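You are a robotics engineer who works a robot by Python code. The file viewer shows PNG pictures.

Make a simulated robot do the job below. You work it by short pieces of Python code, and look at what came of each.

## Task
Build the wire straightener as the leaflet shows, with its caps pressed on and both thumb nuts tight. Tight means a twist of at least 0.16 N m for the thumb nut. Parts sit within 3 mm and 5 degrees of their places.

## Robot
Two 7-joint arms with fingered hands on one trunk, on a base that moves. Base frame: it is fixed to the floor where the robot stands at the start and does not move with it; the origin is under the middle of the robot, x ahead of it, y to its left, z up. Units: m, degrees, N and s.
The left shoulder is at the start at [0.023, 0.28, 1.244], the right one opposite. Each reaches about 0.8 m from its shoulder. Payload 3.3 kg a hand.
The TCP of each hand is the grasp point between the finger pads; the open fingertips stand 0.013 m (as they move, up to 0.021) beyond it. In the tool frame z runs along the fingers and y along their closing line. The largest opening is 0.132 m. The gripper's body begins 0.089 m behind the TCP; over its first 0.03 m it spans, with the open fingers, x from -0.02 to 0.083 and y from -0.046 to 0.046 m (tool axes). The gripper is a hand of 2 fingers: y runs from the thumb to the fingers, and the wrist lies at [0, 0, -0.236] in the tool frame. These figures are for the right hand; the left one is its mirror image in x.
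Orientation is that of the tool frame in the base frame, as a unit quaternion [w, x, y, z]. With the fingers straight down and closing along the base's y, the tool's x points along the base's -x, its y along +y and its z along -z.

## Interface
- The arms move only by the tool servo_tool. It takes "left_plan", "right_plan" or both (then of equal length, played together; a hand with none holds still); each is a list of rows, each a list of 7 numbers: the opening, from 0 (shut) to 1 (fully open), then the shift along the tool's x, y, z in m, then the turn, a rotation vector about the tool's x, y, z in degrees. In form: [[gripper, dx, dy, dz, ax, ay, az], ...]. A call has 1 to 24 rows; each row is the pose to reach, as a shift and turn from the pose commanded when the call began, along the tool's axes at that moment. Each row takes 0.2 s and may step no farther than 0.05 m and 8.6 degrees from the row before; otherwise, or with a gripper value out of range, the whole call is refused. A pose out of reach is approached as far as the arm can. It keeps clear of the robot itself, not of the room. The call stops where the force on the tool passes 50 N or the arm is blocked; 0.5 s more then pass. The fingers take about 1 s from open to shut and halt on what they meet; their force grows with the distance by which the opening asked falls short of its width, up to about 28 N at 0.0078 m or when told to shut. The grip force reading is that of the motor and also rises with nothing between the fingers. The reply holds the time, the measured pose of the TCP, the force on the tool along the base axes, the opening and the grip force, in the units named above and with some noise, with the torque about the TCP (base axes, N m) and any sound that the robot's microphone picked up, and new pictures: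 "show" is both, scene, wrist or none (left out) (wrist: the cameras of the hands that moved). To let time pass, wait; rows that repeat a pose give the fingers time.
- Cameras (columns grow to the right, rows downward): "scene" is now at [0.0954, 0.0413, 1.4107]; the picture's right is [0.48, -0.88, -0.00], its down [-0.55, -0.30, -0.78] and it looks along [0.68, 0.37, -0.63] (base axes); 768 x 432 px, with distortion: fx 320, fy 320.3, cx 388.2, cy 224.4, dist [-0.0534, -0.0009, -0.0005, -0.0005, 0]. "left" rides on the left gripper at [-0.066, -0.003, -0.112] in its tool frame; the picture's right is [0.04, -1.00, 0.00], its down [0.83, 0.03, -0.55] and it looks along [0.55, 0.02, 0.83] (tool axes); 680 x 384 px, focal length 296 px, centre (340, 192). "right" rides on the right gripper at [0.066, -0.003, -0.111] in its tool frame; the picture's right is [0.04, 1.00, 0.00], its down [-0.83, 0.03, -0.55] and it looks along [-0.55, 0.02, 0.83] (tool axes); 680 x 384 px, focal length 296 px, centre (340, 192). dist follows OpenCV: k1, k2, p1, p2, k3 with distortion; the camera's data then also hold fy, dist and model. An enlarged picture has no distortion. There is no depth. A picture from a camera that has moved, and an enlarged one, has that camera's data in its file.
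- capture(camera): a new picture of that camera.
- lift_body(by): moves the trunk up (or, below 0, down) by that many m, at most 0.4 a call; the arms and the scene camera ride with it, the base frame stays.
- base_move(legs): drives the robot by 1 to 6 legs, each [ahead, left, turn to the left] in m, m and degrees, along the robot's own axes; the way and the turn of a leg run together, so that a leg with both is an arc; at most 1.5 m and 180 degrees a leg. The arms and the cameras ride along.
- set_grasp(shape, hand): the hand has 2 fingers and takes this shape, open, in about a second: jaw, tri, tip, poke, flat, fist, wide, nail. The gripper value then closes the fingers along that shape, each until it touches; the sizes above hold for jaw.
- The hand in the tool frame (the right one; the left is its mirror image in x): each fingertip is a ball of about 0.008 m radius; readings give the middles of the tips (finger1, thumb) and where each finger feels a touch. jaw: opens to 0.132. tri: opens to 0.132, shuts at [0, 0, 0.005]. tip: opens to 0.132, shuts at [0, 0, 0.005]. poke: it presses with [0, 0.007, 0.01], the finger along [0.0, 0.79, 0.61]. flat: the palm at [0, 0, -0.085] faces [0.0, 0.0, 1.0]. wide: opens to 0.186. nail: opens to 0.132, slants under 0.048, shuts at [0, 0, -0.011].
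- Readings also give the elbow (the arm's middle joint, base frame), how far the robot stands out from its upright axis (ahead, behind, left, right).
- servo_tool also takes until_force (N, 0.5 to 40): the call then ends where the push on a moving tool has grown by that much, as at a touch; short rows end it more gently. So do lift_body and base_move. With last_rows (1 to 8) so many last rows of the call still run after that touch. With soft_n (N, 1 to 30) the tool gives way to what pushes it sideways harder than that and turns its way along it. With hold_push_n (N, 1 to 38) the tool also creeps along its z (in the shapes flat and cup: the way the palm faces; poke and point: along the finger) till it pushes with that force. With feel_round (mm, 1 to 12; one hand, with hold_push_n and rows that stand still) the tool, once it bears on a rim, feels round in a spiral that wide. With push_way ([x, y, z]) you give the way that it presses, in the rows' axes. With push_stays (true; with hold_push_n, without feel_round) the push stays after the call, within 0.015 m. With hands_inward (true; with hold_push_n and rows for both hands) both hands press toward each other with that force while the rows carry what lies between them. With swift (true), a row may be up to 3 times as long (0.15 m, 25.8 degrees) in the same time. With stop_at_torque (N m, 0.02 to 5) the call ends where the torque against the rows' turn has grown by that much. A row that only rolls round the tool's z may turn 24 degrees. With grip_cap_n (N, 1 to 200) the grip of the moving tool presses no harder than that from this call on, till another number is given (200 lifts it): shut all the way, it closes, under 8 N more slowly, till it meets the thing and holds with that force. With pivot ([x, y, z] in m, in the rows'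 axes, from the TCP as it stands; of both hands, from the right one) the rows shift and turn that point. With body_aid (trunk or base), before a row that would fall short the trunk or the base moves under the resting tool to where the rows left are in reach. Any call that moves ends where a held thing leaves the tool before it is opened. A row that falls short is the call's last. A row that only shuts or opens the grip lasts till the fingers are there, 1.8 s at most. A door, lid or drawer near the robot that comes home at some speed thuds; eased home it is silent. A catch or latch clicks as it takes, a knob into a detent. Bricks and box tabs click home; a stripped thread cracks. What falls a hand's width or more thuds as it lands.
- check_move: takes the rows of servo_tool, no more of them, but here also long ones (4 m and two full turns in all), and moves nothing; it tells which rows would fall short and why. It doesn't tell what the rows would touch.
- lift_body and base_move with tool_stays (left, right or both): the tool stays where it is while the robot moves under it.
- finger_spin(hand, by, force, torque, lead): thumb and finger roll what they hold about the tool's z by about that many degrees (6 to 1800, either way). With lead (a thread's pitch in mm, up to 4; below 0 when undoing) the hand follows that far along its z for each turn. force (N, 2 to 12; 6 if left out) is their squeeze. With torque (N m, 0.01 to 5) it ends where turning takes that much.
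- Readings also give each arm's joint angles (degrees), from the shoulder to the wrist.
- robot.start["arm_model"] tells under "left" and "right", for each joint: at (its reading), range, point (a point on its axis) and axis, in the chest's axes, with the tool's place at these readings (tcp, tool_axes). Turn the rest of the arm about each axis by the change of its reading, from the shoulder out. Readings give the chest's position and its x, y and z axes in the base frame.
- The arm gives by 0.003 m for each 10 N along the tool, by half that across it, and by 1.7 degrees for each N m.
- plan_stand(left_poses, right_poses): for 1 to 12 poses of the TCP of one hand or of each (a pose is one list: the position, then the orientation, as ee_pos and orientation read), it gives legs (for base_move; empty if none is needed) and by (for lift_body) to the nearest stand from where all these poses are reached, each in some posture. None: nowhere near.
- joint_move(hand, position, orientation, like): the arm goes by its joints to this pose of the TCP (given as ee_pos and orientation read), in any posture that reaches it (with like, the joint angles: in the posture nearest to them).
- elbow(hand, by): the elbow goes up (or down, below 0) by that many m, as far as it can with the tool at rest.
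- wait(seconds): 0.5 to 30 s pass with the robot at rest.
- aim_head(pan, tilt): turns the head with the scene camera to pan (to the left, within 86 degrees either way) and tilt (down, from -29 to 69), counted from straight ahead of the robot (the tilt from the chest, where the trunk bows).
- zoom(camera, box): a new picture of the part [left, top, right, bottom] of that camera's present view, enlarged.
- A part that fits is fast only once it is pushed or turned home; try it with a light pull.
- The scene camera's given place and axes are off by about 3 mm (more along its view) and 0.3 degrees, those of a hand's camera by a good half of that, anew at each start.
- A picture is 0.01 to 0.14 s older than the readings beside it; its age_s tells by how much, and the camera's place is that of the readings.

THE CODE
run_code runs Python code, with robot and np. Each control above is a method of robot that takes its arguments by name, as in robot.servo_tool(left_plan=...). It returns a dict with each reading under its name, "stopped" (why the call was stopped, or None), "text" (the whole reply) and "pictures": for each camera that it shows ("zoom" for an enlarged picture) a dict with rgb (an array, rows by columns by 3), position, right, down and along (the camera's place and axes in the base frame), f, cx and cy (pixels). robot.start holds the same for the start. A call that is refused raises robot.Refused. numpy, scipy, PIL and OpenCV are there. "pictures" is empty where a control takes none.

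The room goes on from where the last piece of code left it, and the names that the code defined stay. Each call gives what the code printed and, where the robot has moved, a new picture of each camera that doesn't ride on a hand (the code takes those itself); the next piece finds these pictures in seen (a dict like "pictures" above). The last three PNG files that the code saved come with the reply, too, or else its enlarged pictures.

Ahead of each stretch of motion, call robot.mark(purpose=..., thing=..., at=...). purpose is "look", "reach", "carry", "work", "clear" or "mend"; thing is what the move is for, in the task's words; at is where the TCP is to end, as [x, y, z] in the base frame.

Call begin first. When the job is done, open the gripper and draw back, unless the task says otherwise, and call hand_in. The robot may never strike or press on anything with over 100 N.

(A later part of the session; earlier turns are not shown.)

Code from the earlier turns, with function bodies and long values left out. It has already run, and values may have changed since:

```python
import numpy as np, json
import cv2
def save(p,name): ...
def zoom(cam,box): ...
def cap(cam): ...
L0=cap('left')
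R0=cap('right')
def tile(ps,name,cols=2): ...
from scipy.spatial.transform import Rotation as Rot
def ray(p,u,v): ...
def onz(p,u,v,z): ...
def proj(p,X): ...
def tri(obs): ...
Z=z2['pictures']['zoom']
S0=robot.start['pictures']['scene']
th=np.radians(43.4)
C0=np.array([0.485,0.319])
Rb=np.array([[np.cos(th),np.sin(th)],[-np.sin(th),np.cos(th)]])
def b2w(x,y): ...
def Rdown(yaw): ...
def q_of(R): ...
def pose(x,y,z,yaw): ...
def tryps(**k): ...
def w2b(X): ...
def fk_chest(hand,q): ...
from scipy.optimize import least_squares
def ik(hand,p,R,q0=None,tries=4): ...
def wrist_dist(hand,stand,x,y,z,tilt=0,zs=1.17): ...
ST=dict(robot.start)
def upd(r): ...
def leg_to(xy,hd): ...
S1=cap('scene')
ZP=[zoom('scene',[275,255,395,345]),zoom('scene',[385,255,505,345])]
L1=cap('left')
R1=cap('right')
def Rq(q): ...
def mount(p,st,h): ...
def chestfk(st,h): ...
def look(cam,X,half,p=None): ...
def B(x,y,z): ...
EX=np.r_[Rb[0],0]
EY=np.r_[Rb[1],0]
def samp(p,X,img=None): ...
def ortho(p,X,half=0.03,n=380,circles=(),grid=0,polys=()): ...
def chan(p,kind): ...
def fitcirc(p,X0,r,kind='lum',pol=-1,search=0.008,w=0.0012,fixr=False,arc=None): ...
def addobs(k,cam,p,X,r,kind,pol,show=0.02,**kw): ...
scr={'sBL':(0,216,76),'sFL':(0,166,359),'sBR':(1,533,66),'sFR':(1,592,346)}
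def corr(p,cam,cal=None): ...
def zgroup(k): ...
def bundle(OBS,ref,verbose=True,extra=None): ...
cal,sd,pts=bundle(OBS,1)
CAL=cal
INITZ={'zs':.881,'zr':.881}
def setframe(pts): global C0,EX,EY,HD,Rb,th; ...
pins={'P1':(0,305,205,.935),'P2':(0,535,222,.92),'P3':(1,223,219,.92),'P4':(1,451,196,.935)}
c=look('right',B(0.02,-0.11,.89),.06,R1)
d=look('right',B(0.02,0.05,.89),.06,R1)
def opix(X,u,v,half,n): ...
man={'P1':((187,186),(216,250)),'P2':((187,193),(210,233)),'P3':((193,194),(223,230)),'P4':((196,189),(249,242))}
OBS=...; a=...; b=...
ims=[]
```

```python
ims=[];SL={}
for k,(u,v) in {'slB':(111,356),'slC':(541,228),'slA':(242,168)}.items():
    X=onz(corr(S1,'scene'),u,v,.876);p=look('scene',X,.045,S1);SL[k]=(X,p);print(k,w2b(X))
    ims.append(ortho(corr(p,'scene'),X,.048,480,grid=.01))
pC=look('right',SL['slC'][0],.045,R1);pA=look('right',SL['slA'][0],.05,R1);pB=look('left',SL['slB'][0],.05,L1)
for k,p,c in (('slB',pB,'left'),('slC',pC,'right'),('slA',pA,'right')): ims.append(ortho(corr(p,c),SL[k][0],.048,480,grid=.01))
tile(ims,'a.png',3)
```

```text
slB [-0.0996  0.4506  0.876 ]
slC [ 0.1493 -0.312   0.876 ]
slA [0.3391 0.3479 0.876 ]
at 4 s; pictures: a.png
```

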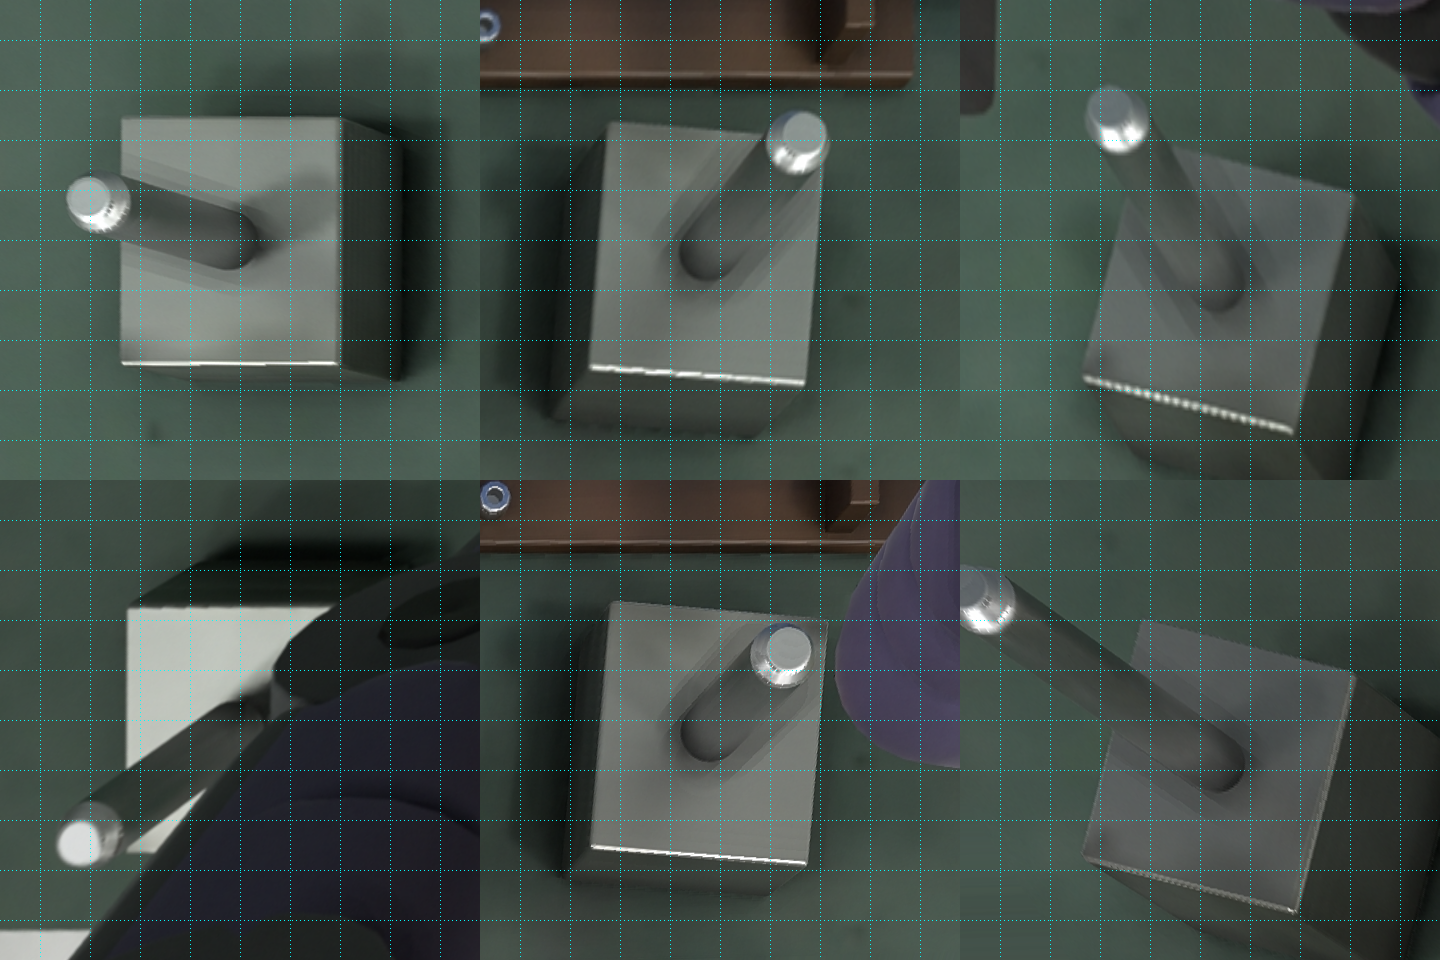

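```python
from scipy.spatial.transform import Slerp
from scipy.interpolate import PchipInterpolator
TAB=0.864;PL=0.880
MS={'left':[],'right':[]}
def camR(p):
    U,_,Vt=np.linalg.svd(np.array([p['right'],p['down'],p['along']]).T);return Rot.from_matrix(U@Vt)
def addmount(h,p,st):
    Rc=camR(p);MS[h].append((Rc.inv().apply(np.array(st[h+'_ee_pos'])-p['position']),Rc.inv()*Rq(st[h+'_orientation'])))
addmount('left',L0,robot.start);addmount('left',L1,ST);addmount('right',R0,robot.start);addmount('right',R1,ST)
def tcp_of(h,p):
    Rc=camR(p);t=np.mean([m[0] for m in MS[h]],0);Rm=Rot.concatenate([m[1] for m in MS[h]]).mean()
    return p['position']+Rc.apply(t),Rc*Rm
HC={'left':L1,'right':R1}
def refresh():
    for h in('left','right'):
        HC[h]=cap(h);addmount(h,HC[h],ST)
def tcp(h): return tcp_of(h,HC[h])
def RB(yaw=0,tilt=0,az=0):
    """fingers down, yaw in plate axes; tilt leans the fingers toward plate azimuth az"""
    a=np.radians(az);ax=np.sin(a)*EX-np.cos(a)*EY
    return Rot.from_rotvec(ax*np.radians(tilt))*Rdown(HD+yaw)
GR={'left':1.0,'right':1.0}
def torows(h,poses):
    p0,R0_=tcp(h)
    return [[float(np.clip(g,0,1))]+[float(x) for x in R0_.inv().apply(p-p0)]+[float(x) for x in np.degrees((R0_.inv()*R).as_rotvec())] for p,R,g in poses]
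def path(h,keys,step=0.04,rstep=8.0,blend=0.03,n=None,start=None,g0=None,ease=True):
    """keys: (pos,R or None,grip or None). Corners are rounded, speed eases in and out."""
    p0,R0_=start or tcp(h);P=[np.array(p0)];Rs=[R0_];G=[GR[h] if g0 is None else g0]
    for p,R,g in keys:
        P.append(np.array(p,float));Rs.append(R if R is not None else Rs[-1]);G.append(g if g is not None else G[-1])
    P=np.array(P);L=np.linalg.norm(np.diff(P,axis=0),axis=1)
    rot=np.array([np.degrees((Rs[i].inv()*Rs[i+1]).magnitude()) for i in range(len(L))])
    cost=np.maximum(np.maximum(L/step,rot/rstep),1e-3);T=np.r_[0,np.cumsum(cost)];sl=Slerp(T,Rot.concatenate(Rs))
    def at(t):
        p=np.array([np.interp(t,T,P[:,k]) for k in range(3)])
        for i in range(1,len(P)-1):
            if min(L[i-1],L[i])<1e-5: continue
            b=min(blend,L[i-1]/2,L[i]/2);ta=T[i]-cost[i-1]*b/L[i-1];tb=T[i]+cost[i]*b/L[i]
            if ta<t<tb:
                s=0.5*(t-ta)/(T[i]-ta) if t<T[i] else 0.5+0.5*(t-T[i])/(tb-T[i])
                A=P[i]+(P[i-1]-P[i])*b/L[i-1];Bq=P[i]+(P[i+1]-P[i])*b/L[i]
                p=(1-s)**2*A+2*s*(1-s)*P[i]+s*s*Bq
        return p,sl(min(t,T[-1])),float(np.interp(t,T,G))
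    N=n or max(1,int(np.ceil(T[-1]+(1.0 if ease and T[-1]>1 else 0))))
    w=np.ones(N)
    if ease and N>=3: w[0]=0.6;w[-1]=0.4
    ts=np.cumsum(w)/w.sum()*T[-1]
    return [at(t) for t in ts]
def show(r,h):
    p,R=tcp(h);e=(RB().inv()*R);z=R.apply([0,0,1]);y=R.apply([0,1,0])
    F=np.array(r[h+'_wrist_force']);M=np.array(r[h+'_ft_torque'])
    print(h,'t',r['clock'],'tcp',w2b(p).round(4),'yaw %.1f'%np.degrees(np.arctan2(-y@EX,y@EY)),'lean',np.degrees([z@EX,z@EY]).round(1),'F',w2v(F).round(1),'M',w2v(M).round(2),'open',r[h+'_opening'],'gf',r[h+'_grasp_force'],'stop:',r['stopped'])
    known=('clock','left_ee','left_or','left_wr','left_ft','left_op','left_gr','left_sh','left_fi','left_jo','left_el','right_ee','right_or','right_wr','right_ft','right_op','right_gr','right_sh','right_fi','right_jo','right_el','trunk travel','robot x','stands out','chest','head pan')
    ex=[l for l in r['text'].split('\n') if not l.startswith(known)]
    if ex: print('   ',' | '.join(ex))
def w2v(F): return np.array([F@EX,F@EY,F[2]])
def run(h,poses,quiet=False,**kw):
    while poses:
        chunk,poses=poses[:24],poses[24:]
        r=upd(robot.servo_tool(**{h+'_plan':torows(h,chunk)},**kw));GR[h]=chunk[-1][2];refresh()
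        if r['stopped']:break
    if not quiet: show(r,h)
    return r
def check(h,poses):
    r=robot.check_move(**{h+'_plan':torows(h,poses[:24])});print(len(poses),'rows:',r['text']);return r
def mark(purpose,thing,at): robot.mark(purpose=purpose,thing=thing,at=[float(x) for x in at])
def op(w): return w/0.132
print(w2b(np.r_[ST['robot x, y, heading'][:2],0]),w2b(tcp('left')[0]),w2b(tcp('right')[0]))
ps=path('left',[(B(-.1003,.4502,.975),RB(0),op(.04)),(B(-.1003,.4502,.94),None,None)])
check('left',ps+path('left',[(B(-.1003,.4502,.895),None,None)],start=ps[-1][:2]))
ps=path('left',[(B(.023,.072,.92),RB(0),op(.04))]);check('left',ps)
ps=path('left',[(B(.023,0,.92),RB(0),op(.04))]);check('left',ps)
ps=path('right',[(B(.147,-.309,.895),RB(0),op(.04))]);check('right',ps)
ps=path('right',[(B(-.075,-.289,.875),RB(0),op(.04))]);check('right',ps)
ps=path('right',[(B(-.026,.036,.89),RB(0),op(.04))]);check('right',ps)
```

```text
[-0.3324  0.0002  0.    ] [0.043  0.1658 1.0762] [ 0.0485 -0.1535  1.0929]
14 rows: left hand would fall short: row 9, 10, 11 (row 9: joint 3, 5 at its end (1 is at the shoulder); short by 0.014 m and 0.0 degrees; another posture of the arm reaches the last pose; with body_aid the robot looks for a place from which the rows are in reach)
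left fingertips at the last pose, as now bent (base frame): [[0.048, 0.632, 0.891], [0.152, 0.526, 0.892]]
6 rows: every row is in reach
left fingertips at the last pose, as now bent (base frame): [[0.401, 0.449, 0.917], [0.505, 0.342, 0.917]]
7 rows: every row is in reach
left fingertips at the last pose, as now bent (base frame): [[0.451, 0.397, 0.917], [0.556, 0.291, 0.917]]
8 rows: every row is in reach
right fingertips at the last pose, as now bent (base frame): [[0.756, 0.264, 0.891], [0.859, 0.158, 0.891]]
9 rows: every row is in reach
right fingertips at the last pose, as now bent (base frame): [[0.583, 0.123, 0.871], [0.687, 0.017, 0.87]]
9 rows: right hand would fall short: row 8, 9 (row 8: the arm would meet the robot's body; short by 0.022 m and 0.0 degrees; the last pose is in reach with the trunk moved by -0.25 m; with body_aid the robot looks for a place from which the rows are in reach)
right fingertips at the last pose, as now bent (base frame): [[0.391, 0.389, 0.886], [0.494, 0.283, 0.886]]
at 4 s; pictures: scene
```

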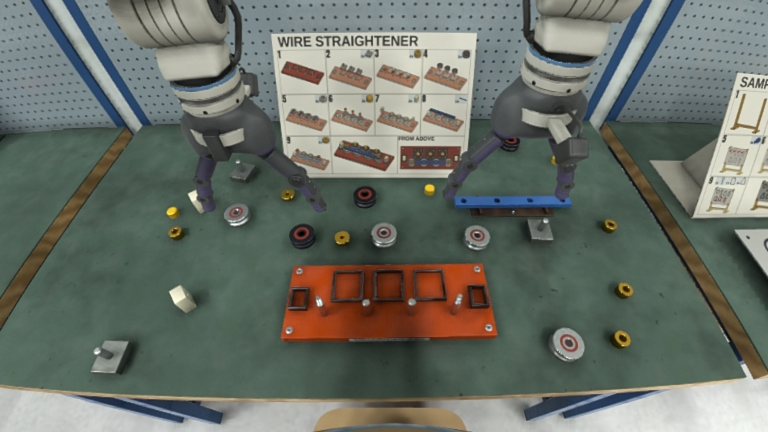

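```python
ps=path('left',[(B(-.09,.42,.965),RB(0),op(.045)),(B(-.1003,.4502,.935),None,op(.04))])
r=check('left',ps+path('left',[(B(-.1003,.4502,.895),None,None)],start=ps[-1][:2],g0=ps[-1][2]))
if 'every row' in r['text']:
    mark('reach','slide block',B(-.1003,.4502,.895))
    r=run('left',ps);print(r['text'])
    a=HC['left'];b=look('left',B(-.1,.45,.89),.04,a);c=look('scene',B(-.1,.45,.93),.08)
    tile([a,b,c],'a.png')
```

```text
13 rows: left hand would fall short: row 10 (row 10: joint 3, 5 at its end (1 is at the shoulder); short by 0.017 m and 0.0 degrees; another posture of the arm reaches the last pose; with body_aid the robot looks for a place from which the rows are in reach)
left fingertips at the last pose, as now bent (base frame): [[0.048, 0.632, 0.891], [0.152, 0.526, 0.892]]
at 4 s; pictures: scene
```

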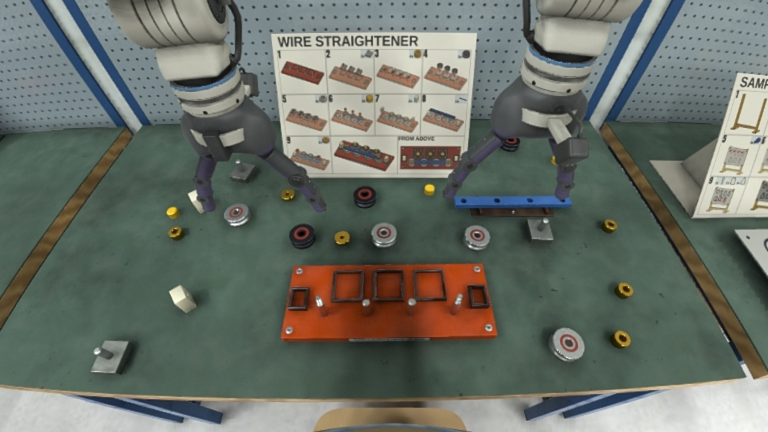

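```python
for via in [B(-.04,.42,.96),B(-.02,.43,.955),B(-.05,.45,.95)]:
  for zh in (.935,.925):
    ps=path('left',[(via,RB(0),op(.045)),(B(-.1003,.4502,zh),None,op(.04))])
    p2=path('left',[(B(-.1003,.4502,.895),None,None)],start=ps[-1][:2],g0=ps[-1][2])
    r=robot.check_move(left_plan=torows('left',ps+p2));print(len(ps),r['text'].split('\n')[0][:150])
Cx=np.array(ST['chest axes']).T;cp=np.array(ST['chest position'])
for z in(.895,.935,.965,1.0):
    e,q=ik('left',Cx.T@(B(-.1,.45,z)-cp),Cx.T@RB(0).as_matrix());print(z,round(e,1),q.round(0))
```

```text
11 left hand would fall short: row 11 (row 11: joint 3, 5 at its end (1 is at the shoulder); short by 0.008 m and 0.0 degrees; another posture of the arm
11 every row is in reach
11 left hand would fall short: row 11 (row 11: joint 3, 5 at its end (1 is at the shoulder); short by 0.008 m and 0.0 degrees; another posture of the arm
11 every row is in reach
11 left hand would fall short: row 11 (row 11: joint 3, 5 at its end (1 is at the shoulder); short by 0.009 m and 0.0 degrees; another posture of the arm
11 every row is in reach
0.895 0.0 [ 111.   86. -123.  128.  -79.   -7. -138.]
0.935 10.5 [ 137.   81. -144.  131.  -81.   -0. -133.]
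0.965 24.7 [ 140.   75. -144.  131.  -81.    6. -128.]
1.0 38.2 [ 145.   68. -144.  134.  -81.   12. -122.]
at 4 s; pictures: scene
```

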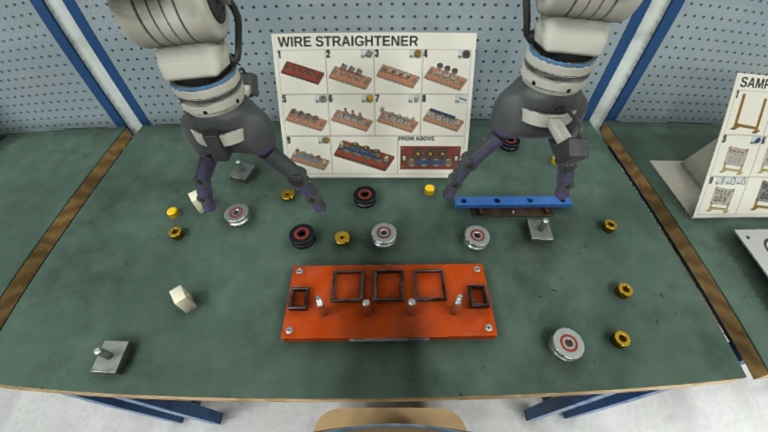

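```python
ps=path('left',[(B(-.04,.43,.958),RB(0),op(.045)),(B(-.1003,.4502,.922),None,op(.04))])
mark('reach','slide block',B(-.1003,.4502,.895))
r=run('left',ps);print(r['text'])
a=HC['left'];b=look('left',B(-.1,.45,.89),.04,a);c=look('scene',B(-.1,.45,.93),.08)
tile([a,b,c],'a.png')
```

```text
left t 7.5 tcp [-0.1004  0.4505  0.9225] yaw 0.2 lean [ 0.  -0.1] F [ 0.  -0.4  0. ] M [-0.    0.01 -0.01] open 0.0406 gf 0.1 stop: None
    left joints allow a turn about the tool's z of: [30.0, -300.0]
clock: 7.5
left_ee_pos: [0.0989, 0.5807, 0.9224]
left_orientation: [0.001, -0.38, 0.925, -0.001]
left_wrist_force: [0.3, -0.3, 0.0]
left_ft_torque: [-0.01, 0.01, -0.01]
left_opening: 0.0406
left_grasp_force: 0.1
left_shape: jaw
left_fingertips: [[0.0007, 0.0286, 0.0053], [0.0001, -0.0287, 0.0049]]
left_joint angles: [130.4, 87.7, -134.9, 131.6, -84.9, -2.5, -135.8]
left_elbow: [-0.0971, 0.5517, 1.2506]
right_ee_pos: [0.6288, 0.2543, 1.0924]
right_orientation: [-0.001, -0.372, 0.928, -0.001]
right_wrist_force: [0.5, 0.1, 0.2]
right_ft_torque: [0.0, 0.01, -0.02]
right_opening: 0.1318
right_grasp_force: 0.1
right_shape: jaw
right_fingertips: [[0.0001, 0.0743, 0.0051], [-0.0005, -0.0748, 0.0054]]
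right_joint angles: [128.5, 13.8, -110.1, 97.1, -75.3, 34.8, 81.4]
right_elbow: [0.6625, 0.0445, 1.412]
left joints allow a turn about the tool's z of: [30.0, -300.0]
trunk travel left (down, up): [-0.525, 0.236]
robot x, y, heading: [0.25, 0.0956, 43.5]
stands out: [0.425, 0.29, 0.638, 0.384]
chest position: [0.255, 0.1024, 1.2438]
chest axes: [[0.7228, 0.6908, -0.0174], [-0.691, 0.7229, -0.0016], [0.0114, 0.0131, 0.9998]]
head pan, tilt: [-0.1, 52.1]
at 8 s; pictures: scene, a.png
```

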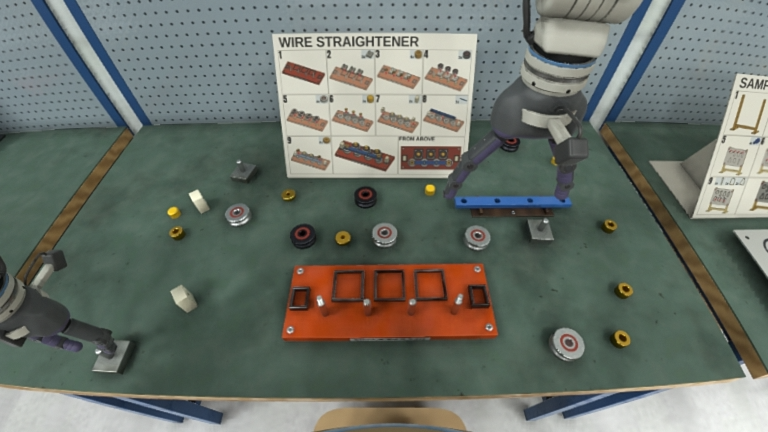

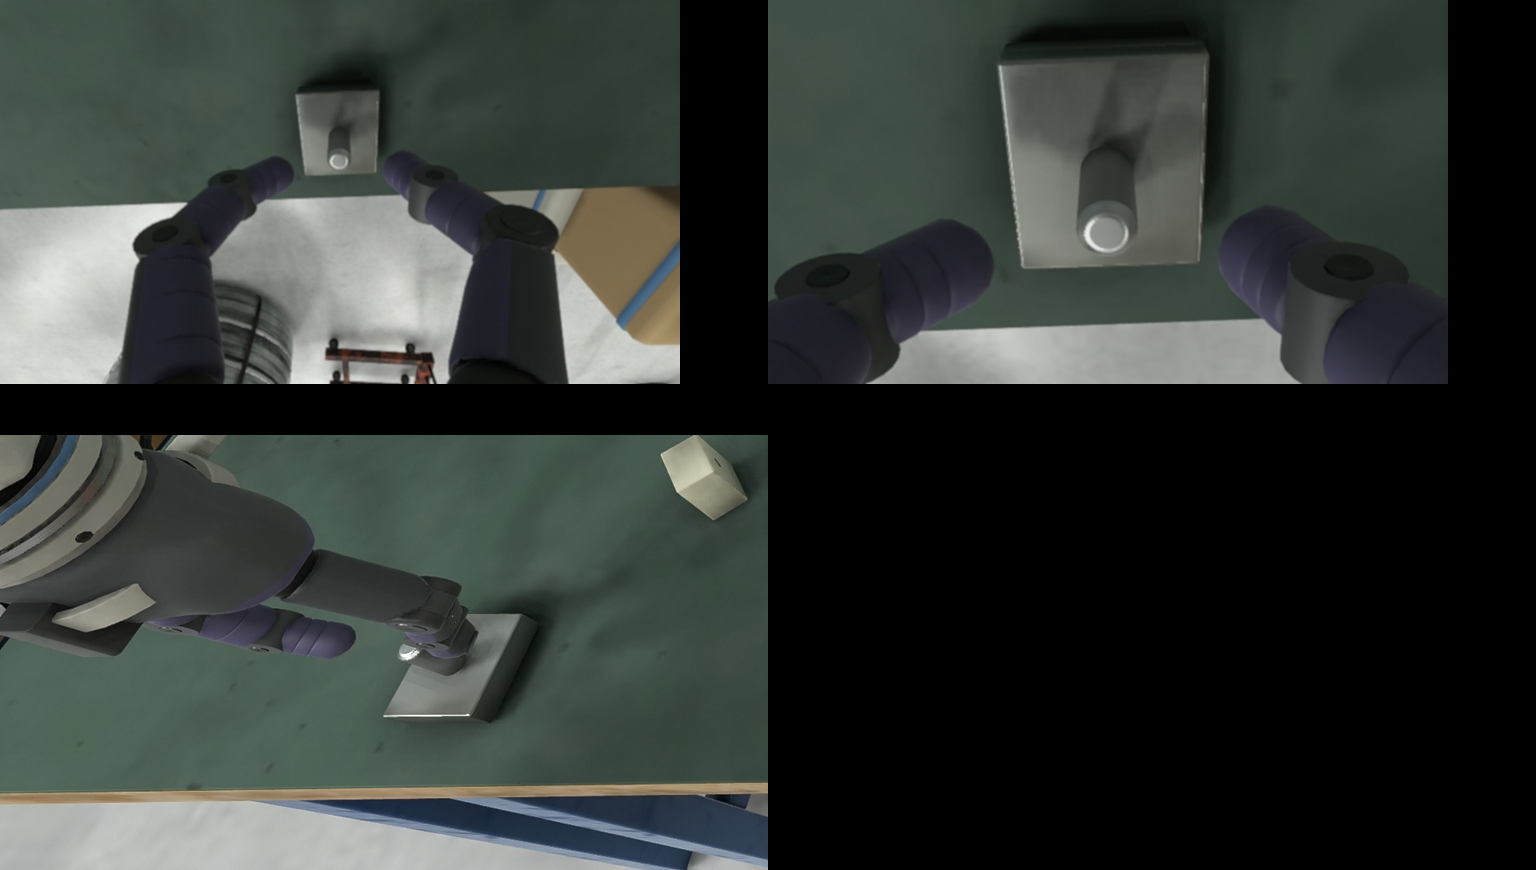

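```python
def overlay(p,pts=(),spheres=(),lines=(),col=(0,255,0)):
    im=np.ascontiguousarray(p['rgb'].copy())
    def dot(uv,r=14,c=col): cv2.circle(im,tuple(np.round((uv-.5)*16).astype(int)),r,c,-1,cv2.LINE_AA,4)
    for X in pts: dot(proj(p,X)[0],16)
    for c,r in spheres:
        d=c-p['position'];L=np.linalg.norm(d);d=d/L;a=np.cross(d,p['right']);a/=np.linalg.norm(a);b=np.cross(d,a)
        cc=c-d*r*r/L;rr=r*np.sqrt(1-r*r/L/L)
        for t in np.linspace(0,2*np.pi,30,endpoint=False): dot(proj(p,cc+rr*(np.cos(t)*a+np.sin(t)*b))[0])
    for P in lines: cv2.polylines(im,[np.round((proj(p,P)-.5)*16).astype(np.int32)],False,col,1,cv2.LINE_AA,4)
    return im
def circ(c,r,n=24): return [np.array(c)+r*(np.cos(a)*EX+np.sin(a)*EY) for a in np.linspace(0,2*np.pi,n,endpoint=False)]
def tips(h):
    p,R=tcp(h);return [p+R.apply(t) for t in ST[h+'_fingertips']]
def rect(c,lx,ly,yaw):
    a=np.radians(yaw);ex=np.cos(a)*EX+np.sin(a)*EY;ey=-np.sin(a)*EX+np.cos(a)*EY
    return np.array([c+sx*lx/2*ex+sy*ly/2*ey for sx,sy in((1,1),(1,-1),(-1,-1),(-1,1),(1,1))])
def cl(h,X,half): return corr(look(h,X,half,HC[h] if h!='scene' else None),h)
p=cl('left',tcp('left')[0]-[0,0,.012],.024)
X=B(-.1003,.4502,.908)
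c,r,q=fitcirc(p,X,.004,'lum',-1,search=.003,w=.0008);print(w2b(c),r,q)
im=overlay(p,pts=circ(c,r),spheres=[(t,.008) for t in tips('left')],lines=[rect(B(-.1003,.4502,.878),.05,.044,0)])
p2=cl('left',B(-.1003,.4502,.885),.035)
tile([cv2.resize(im,None,fx=1.5,fy=1.5),ortho(p2,B(-.1003,.4502,.878),.03,576,grid=.005)],'a.png')
```

```text
[-0.0992  0.4496  0.908 ] 0.004114483082446408 0.8333333333333334
at 8 s; pictures: none, as the robot has not moved
```

View /workdir/runs/start0/a.png

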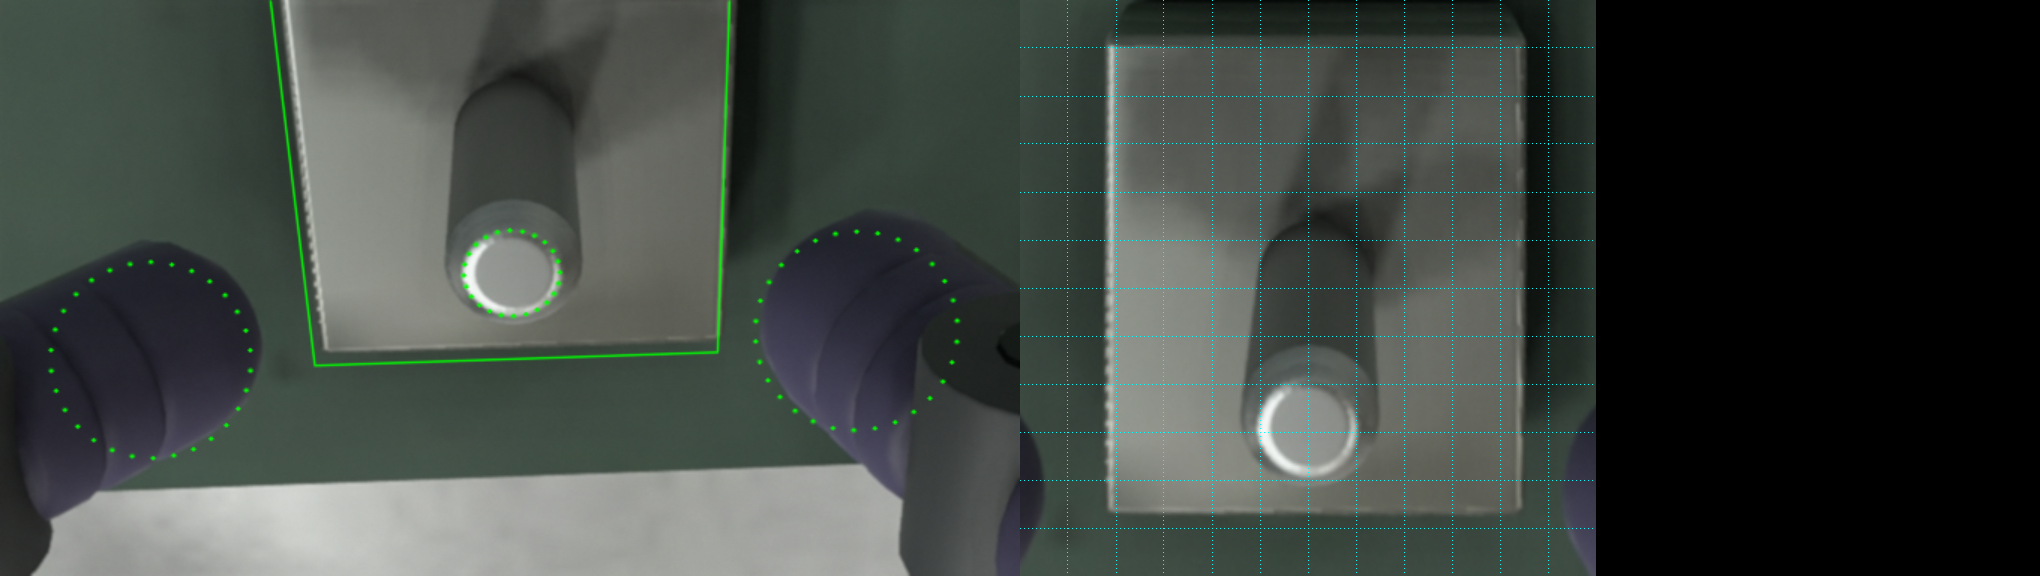

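```python
OBS.append(['slBpin','left',look('left',tcp('left')[0]-[0,0,.012],.024,HC['left']),proj(p,c)[0],1]);INITZ['slBpin']=.908
ps_=corr(SL['slB'][1],'scene');c2,r2,q2=fitcirc(ps_,B(-.1003,.4502,.908),.004,'lum',-1,search=.003,w=.0008);print(w2b(c2),r2,q2)
OBS.append(['slBpin','scene',SL['slB'][1],proj(ps_,c2)[0],1])
G=B(-.1000,.4502,.901)
ps=path('left',[(G,RB(0),op(.024))],step=.015)
ps+=[(G,RB(0),0.0)]
r=run('left',ps,grip_cap_n=20);print(r['left_fingertips'])
a=cl('left',G,.035);
tile([overlay(a,spheres=[(t,.008) for t in tips('left')]),look('scene',G,.05)],'a.png')
```

```text
[-0.1002  0.4511  0.908 ] 0.004069267372647513 0.8333333333333334
left t 10.0 tcp [-0.101   0.451   0.9003] yaw 0.2 lean [-0.  -0.1] F [-0.5 -0.6  0.3] M [-0.01  0.01 -0.01] open 0.0085 gf 9.2 stop: None
    left_touch: [[0.0009, 0.0056, 0.0055], [0.0013, -0.006, 0.004]] | left joints allow a turn about the tool's z of: [30.0, -310.0]
[[-0.0003, 0.0117, 0.0046], [-0.0001, -0.0112, 0.0031]]
at 10 s; pictures: scene, a.png
```

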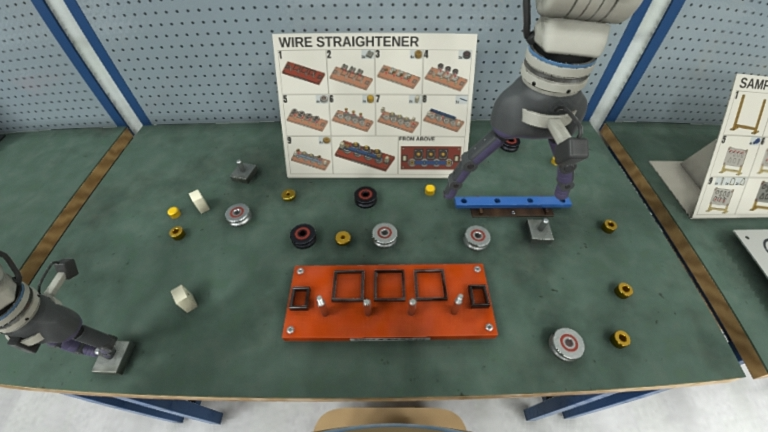

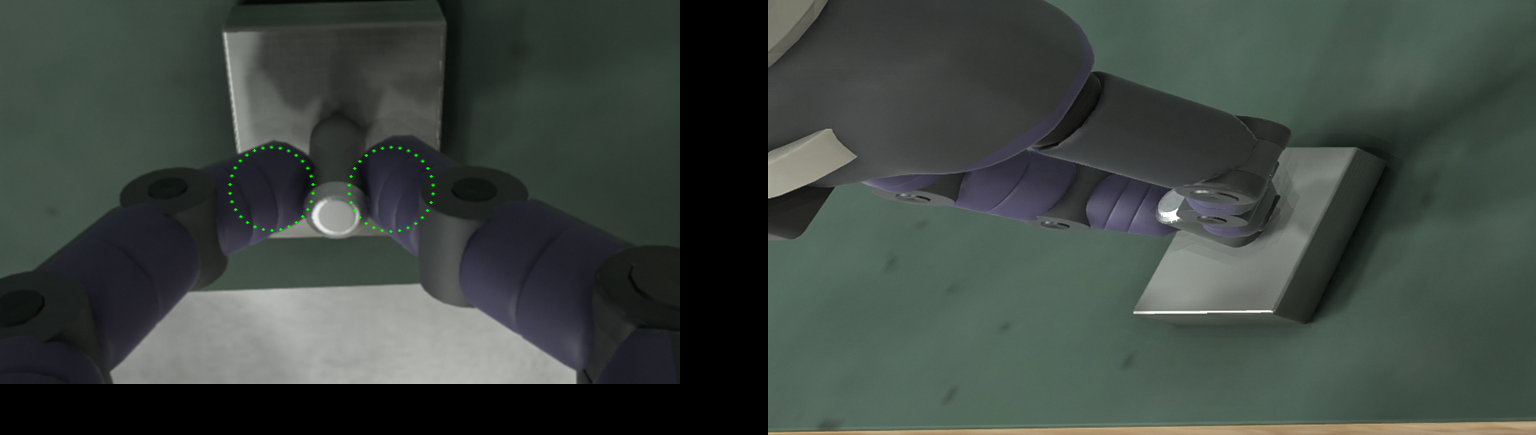

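```python
p0=tcp('left')[0]
ps=path('left',[(p0+[0,0,.018],None,0)],step=.01,ease=False)
ps+=path('left',[(B(-.04,.42,.965),RB(0),0),(B(.028,.17,.965),None,0),(B(.0232,.072,.95),None,0),(B(.0232,.072,.932),None,0)],start=ps[-1][:2],step=.035)
r=check('left',ps)
if 'every row' in r['text']:
    mark('carry','slide block',B(.0232,.072,.917))
    r=run('left',ps);print(r['left_fingertips'])
    a=cl('left',B(.0232,.072,.895),.045);b=cl('scene',B(.0232,.072,.895),.045)
    tile([a,b],'a.png')
```

```text
17 rows: every row is in reach
left fingertips at the last pose, as now bent (base frame): [[0.446, 0.403, 0.927], [0.461, 0.387, 0.928]]
left t 14.6 tcp [0.0222 0.0726 0.9315] yaw -0.2 lean [-0.1 -0. ] F [ 0.6  0.4 -1.4] M [ 0.01 -0.01  0.03] open 0.0072 gf 19.8 stop: None
    left_touch: [[0.0012, 0.0057, 0.0049], [0.0013, -0.0051, 0.0038]] | left joints allow a turn about the tool's z of: [100.0, -260.0]
[[-0.0003, 0.0117, 0.0046], [-0.0001, -0.0112, 0.0031]]
at 15 s; pictures: scene, a.png
```

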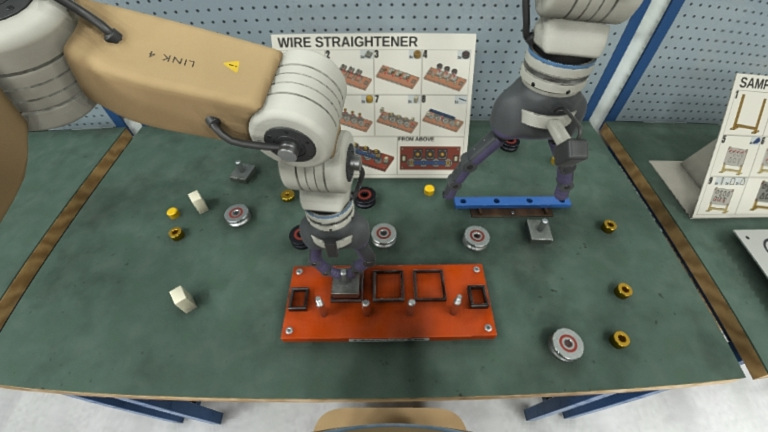

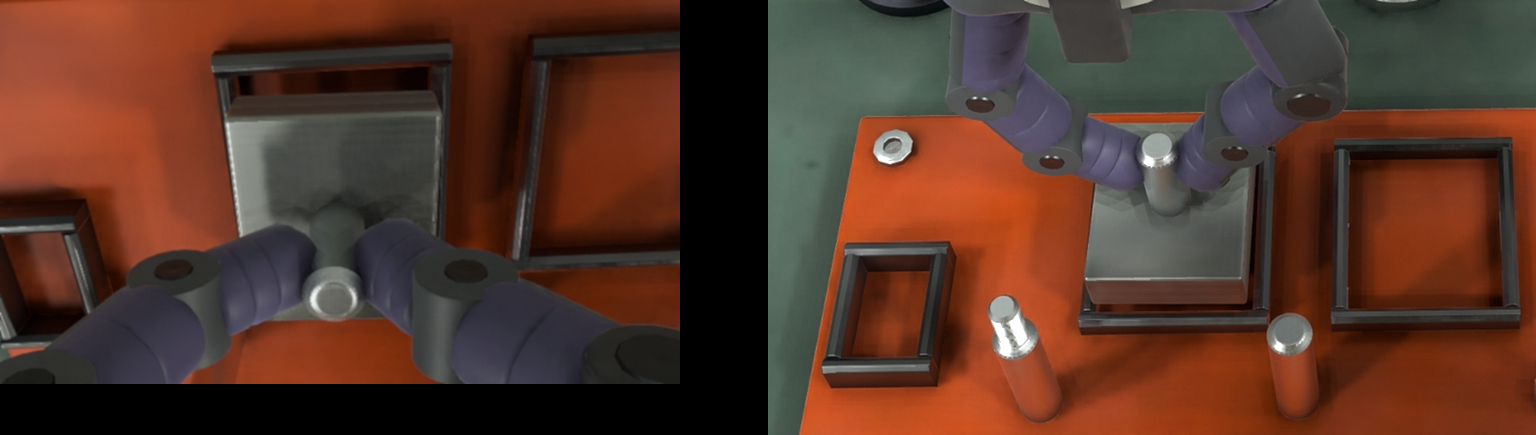

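```python
def featobs(k,cam,X,r,kind,pol,half=.02,**kw):
    raw=look(cam,X,half,HC[cam] if cam!='scene' else None);p=corr(raw,cam)
    c,rr,q=fitcirc(p,X,r,kind,pol,**kw)
    return [k,cam,raw,proj(p,c)[0],1],c,rr,q,ortho(p,c,half=max(.012,r*1.5),circles=[(c,rr)],n=190)
for o in OBS:o[4]=1
cal,sd,pts=bundle(OBS,1,verbose=False);CAL=cal
def survey(cams,names=None,minq=.75):
    ims=[]
    for cam in cams:
        base=HC[cam] if cam!='scene' else cap('scene');H,W=base['rgb'].shape[:2]
        for k,X in pts.items():
            if names and k not in names: continue
            if k in GONE: continue
            if k[:3] in('blk','sil'): a=(.0142,'red',-1)
            elif zgroup(k)=='zs': a=(.0058,'red',1)
            elif k in('P2','P3'): a=(.004,'lum',0)
            elif k in('P1','P4'): a=(.003,'lum',0)
            else: continue
            if (X-base['position'])@base['along']<0.03: continue
            uv=proj(base,X)[0];m=a[0]/((X-base['position'])@base['along'])*base['f']*1.3
            if not(m<uv[0]<W-m and m<uv[1]<H-m): continue
            o,c,rr,q,im=featobs(k,cam,X,*a,search=.003,w=.0008 if k[0]=='P' else .0012)
            ok=q>=minq and abs(rr-a[0])<(.0003 if k[0]=='P' else .0007)
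            print(k,cam,(w2v(c-X)*1e3).round(1)[:2],round(rr*1e3,2),round(q,2),'ok' if ok else '')
            if ok: OBS.append(o);ims.append(im)
    return ims
GONE=set()
ims=survey(['left','scene'])
cal,sd,pts=bundle(OBS,1);CAL=cal
if ims:tile(ims,'b.png',8)
```

```text
P1 left [-0.1 -0.6] 2.97 0.85 ok
P2 left [-0.3 -1. ] 3.97 0.75 ok
P3 left [ 0.2 -1.1] 3.7 0.57 
sBL left [ 0.1 -0.4] 5.88 0.96 ok
sFL left [-2.3 -2.9] 5.6 0.38 
P1 scene [-0.1 -0.2] 2.99 0.83 ok
P2 scene [-0.2 -0.2] 3.99 0.85 ok
P3 scene [-0.1 -0. ] 4.01 0.76 ok
P4 scene [0.  0.1] 2.97 1.0 ok
blk1 scene [ 0.3 -0.2] 15.01 0.46 
blk2 scene [-0.1 -0. ] 14.96 0.82 
blk3 scene [-0.5  0.9] 15.11 0.46 
sBL scene [ 0.1 -0.1] 6.03 0.99 ok
sBR scene [0. 0.] 6.01 0.97 ok
sFL scene [0.2 0.1] 5.97 0.99 ok
sFR scene [0.1 0. ] 5.97 0.99 ok
sil1 scene [0.1 0. ] 14.23 1.0 ok
sil2 scene [0.1 0. ] 14.17 1.0 ok
sil3 scene [ 0.  -0.1] 14.23 1.0 ok
sil4 scene [ 0.  -0.1] 14.16 1.0 ok
scene [-3.2  0.8  1.7  0.4 -6.  -0.2] +- [0.7 0.8 1.1 1.3 1.1 1.2]
left [ 0.1  0.5 -0.5  2.3  1.1  2. ] +- [0.7 0.6 0.9 1.2 0.9 1.1]
right [ 1.7 -0.6 -1.8  1.6 -0.1  1.3] +- [0.8 0.8 1.1 1.6 1.6 1.3]
{1: array([0., 0., 0.])}
P1 [-0.0273  0.1082  0.9421]
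P2 [-0.0271  0.0363  0.925 ]
P3 [-0.027  -0.0356  0.9248]
P4 [-0.027  -0.1076  0.9417]
blk1 [0.1384 0.1714 0.8811]
blk2 [0.2426 0.0497 0.8811]
blk3 [ 0.4284 -0.3177  0.8811]
sBL [0.0536 0.1623 0.8815]
sBR [ 0.0536 -0.161   0.8815]
sFL [-0.0553  0.1621  0.8815]
sFR [-0.055  -0.1611  0.8815]
sil1 [0.1952 0.3197 0.8811]
sil2 [0.1382 0.0083 0.8811]
sil3 [-0.0843 -0.2855  0.8811]
sil4 [ 0.1289 -0.1755  0.8811]
slBpin [-0.1007  0.4502  0.9082]
rms 0.4281922317806845 []
at 15 s; pictures: b.png
```

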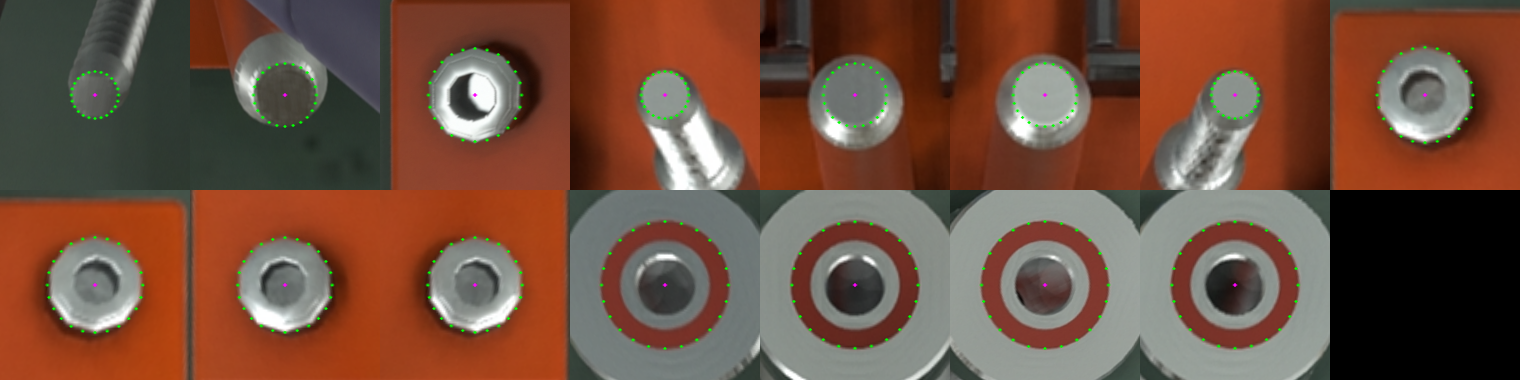

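```python
setframe(pts);print(C0,HD);T=tcp('left')[0];print(w2b(T))
pl=cl('left',B(.0232,.072,.90),.04);psn=cl('scene',B(.0232,.072,.90),.04)
obs=[]
for p in(pl,psn):
    c,r,q=fitcirc(p,T+[0,0,.0077],.004,'lum',0,search=.004,w=.0008);obs.append((p,*proj(p,c)[0]));print(w2b(c),r,q)
X,e=tri(obs);print('pin top',w2b(X),e)
zt=X[2]-.030
tile([ortho(pl,B(.0232,.072,zt),.035,490,grid=.005),ortho(psn,B(.0232,.072,zt),.035,490,grid=.005),ortho(pl,B(.0232,.072,.885),.035,490,grid=.005),ortho(psn,B(.0232,.072,.885),.035,490,grid=.005)],'a.png')
```

```text
[0.4864 0.3281] 44.48176772069211
[0.023  0.072  0.9315]
[0.0223 0.0727 0.9392] 0.0038556686916988467 0.7361111111111112
[0.0209 0.072  0.9392] 0.00402795211541275 0.8194444444444444
pin top [0.0216 0.0725 0.938 ] [0.3, 0.3]
at 15 s; pictures: a.png
```

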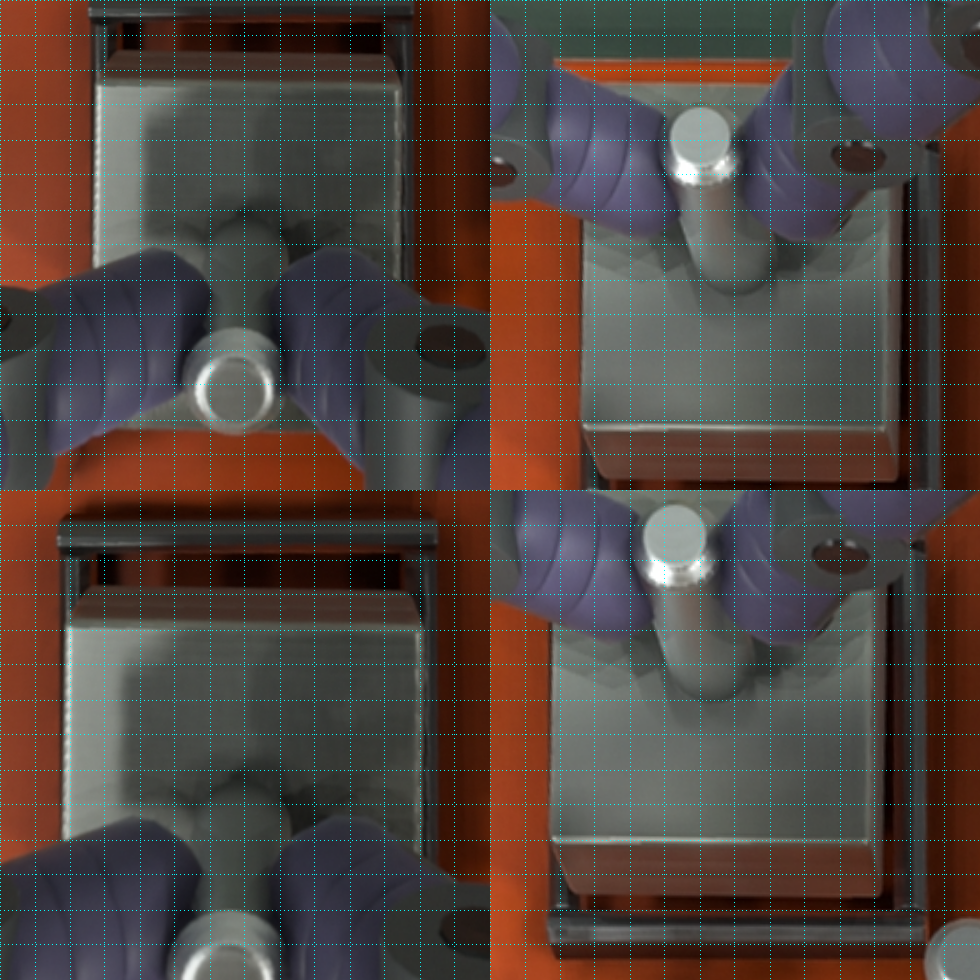

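```python
T,R=tcp('left');Rn=Rot.from_euler('z',.55,degrees=True)*R
T1=T+.0024*EX+[0,0,-.004]
ps=[(T1,Rn,0)]+[(T1+[0,0,-d],Rn,0) for d in(.003,.006,.009,.0115)]
r=run('left',ps,until_force=4)
a=cl('left',B(.024,.072,.89),.04);b=cl('scene',B(.024,.072,.89),.04)
tile([a,b],'a.png')
```

```text
left t 16.4 tcp [0.0251 0.0718 0.9181] yaw 0.2 lean [-0.1 -0. ] F [-0.8 -1.1 -0.6] M [0.02 0.01 0.04] open 0.0072 gf 19.7 stop: stopped in row 5 (left hand): the force on the tool changed by as much as was asked; the commanded pose now lies on the row's line, as far along as the tool got
    left_touch: [[0.0011, 0.0059, 0.0052], [0.0009, -0.0055, 0.0038]] | left joints allow a turn about the tool's z of: [100.0, -260.0] | stopped in row 5 (left hand): the force on the tool changed by as much as was asked; the commanded pose now lies on the row's line, as far along as the tool got
at 16 s; pictures: scene, a.png
```

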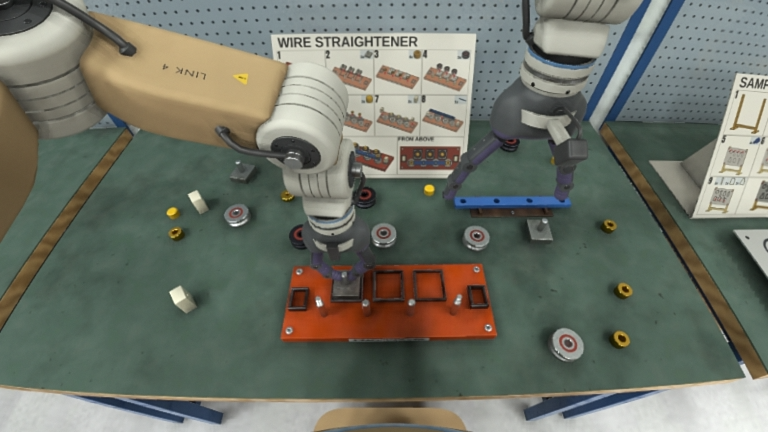

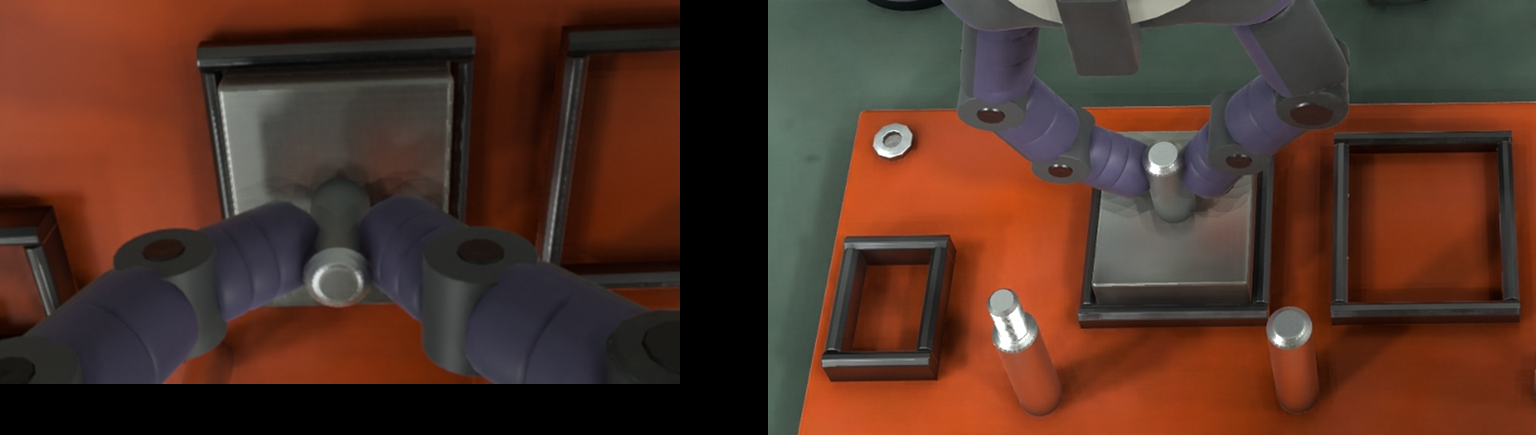

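```python
T,R=tcp('left')
mark('clear','slide block',B(.10,.24,1.0))
ps=[(T,R,op(.028))]+path('left',[(T+[0,0,.045],None,op(.035)),(B(.10,.24,1.0),RB(-5),op(.04))],g0=op(.028))
r=run('left',ps)
Sx=cap('scene');Sc=corr(Sx,'scene');ims=[];PP={}
for k,(u,v,z,rr) in {'sp1':(176,232,.878,.011),'sp2':(610,224,.878,.011),'sp3':(625,289,.878,.011),'sp4':(622,338,.878,.011),'nut1':(288,193,.874,.014),'nut2':(343,237,.874,.014),'cap1':(173,211,.88,.009),'cap3':(429,188,.88,.009),'cap2':(554,159,.88,.009)}.items():
    X=onz(Sc,u,v,z);p=corr(look('scene',X,.03,Sx),'scene');PP[k]=X;print(k,w2b(X));ims.append(ortho(p,X,.025,300,grid=.005))
X=B(.024,.072,.8945);ims.append(ortho(cl('scene',X,.04),X,.035,300,grid=.005))
tile(ims,'a.png',5)
```

```text
left t 19.8 tcp [0.1    0.2391 0.9997] yaw -4.9 lean [-0.1 -0.1] F [-0.3  0.4  0.3] M [0.01 0.01 0.  ] open 0.0398 gf 0.1 stop: None
    left joints allow a turn about the tool's z of: [60.0, -290.0]
sp1 [0.1493 0.4339 0.878 ]
sp2 [ 0.1568 -0.4624  0.878 ]
sp3 [ 0.0092 -0.4262  0.878 ]
sp4 [-0.0781 -0.3811  0.878 ]
nut1 [0.2574 0.2216 0.874 ]
nut2 [0.1355 0.0895 0.874 ]
cap1 [0.2042 0.4617 0.88  ]
cap3 [ 0.2618 -0.0923  0.88  ]
cap2 [ 0.3567 -0.4079  0.88  ]
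at 20 s; pictures: scene, a.png
```

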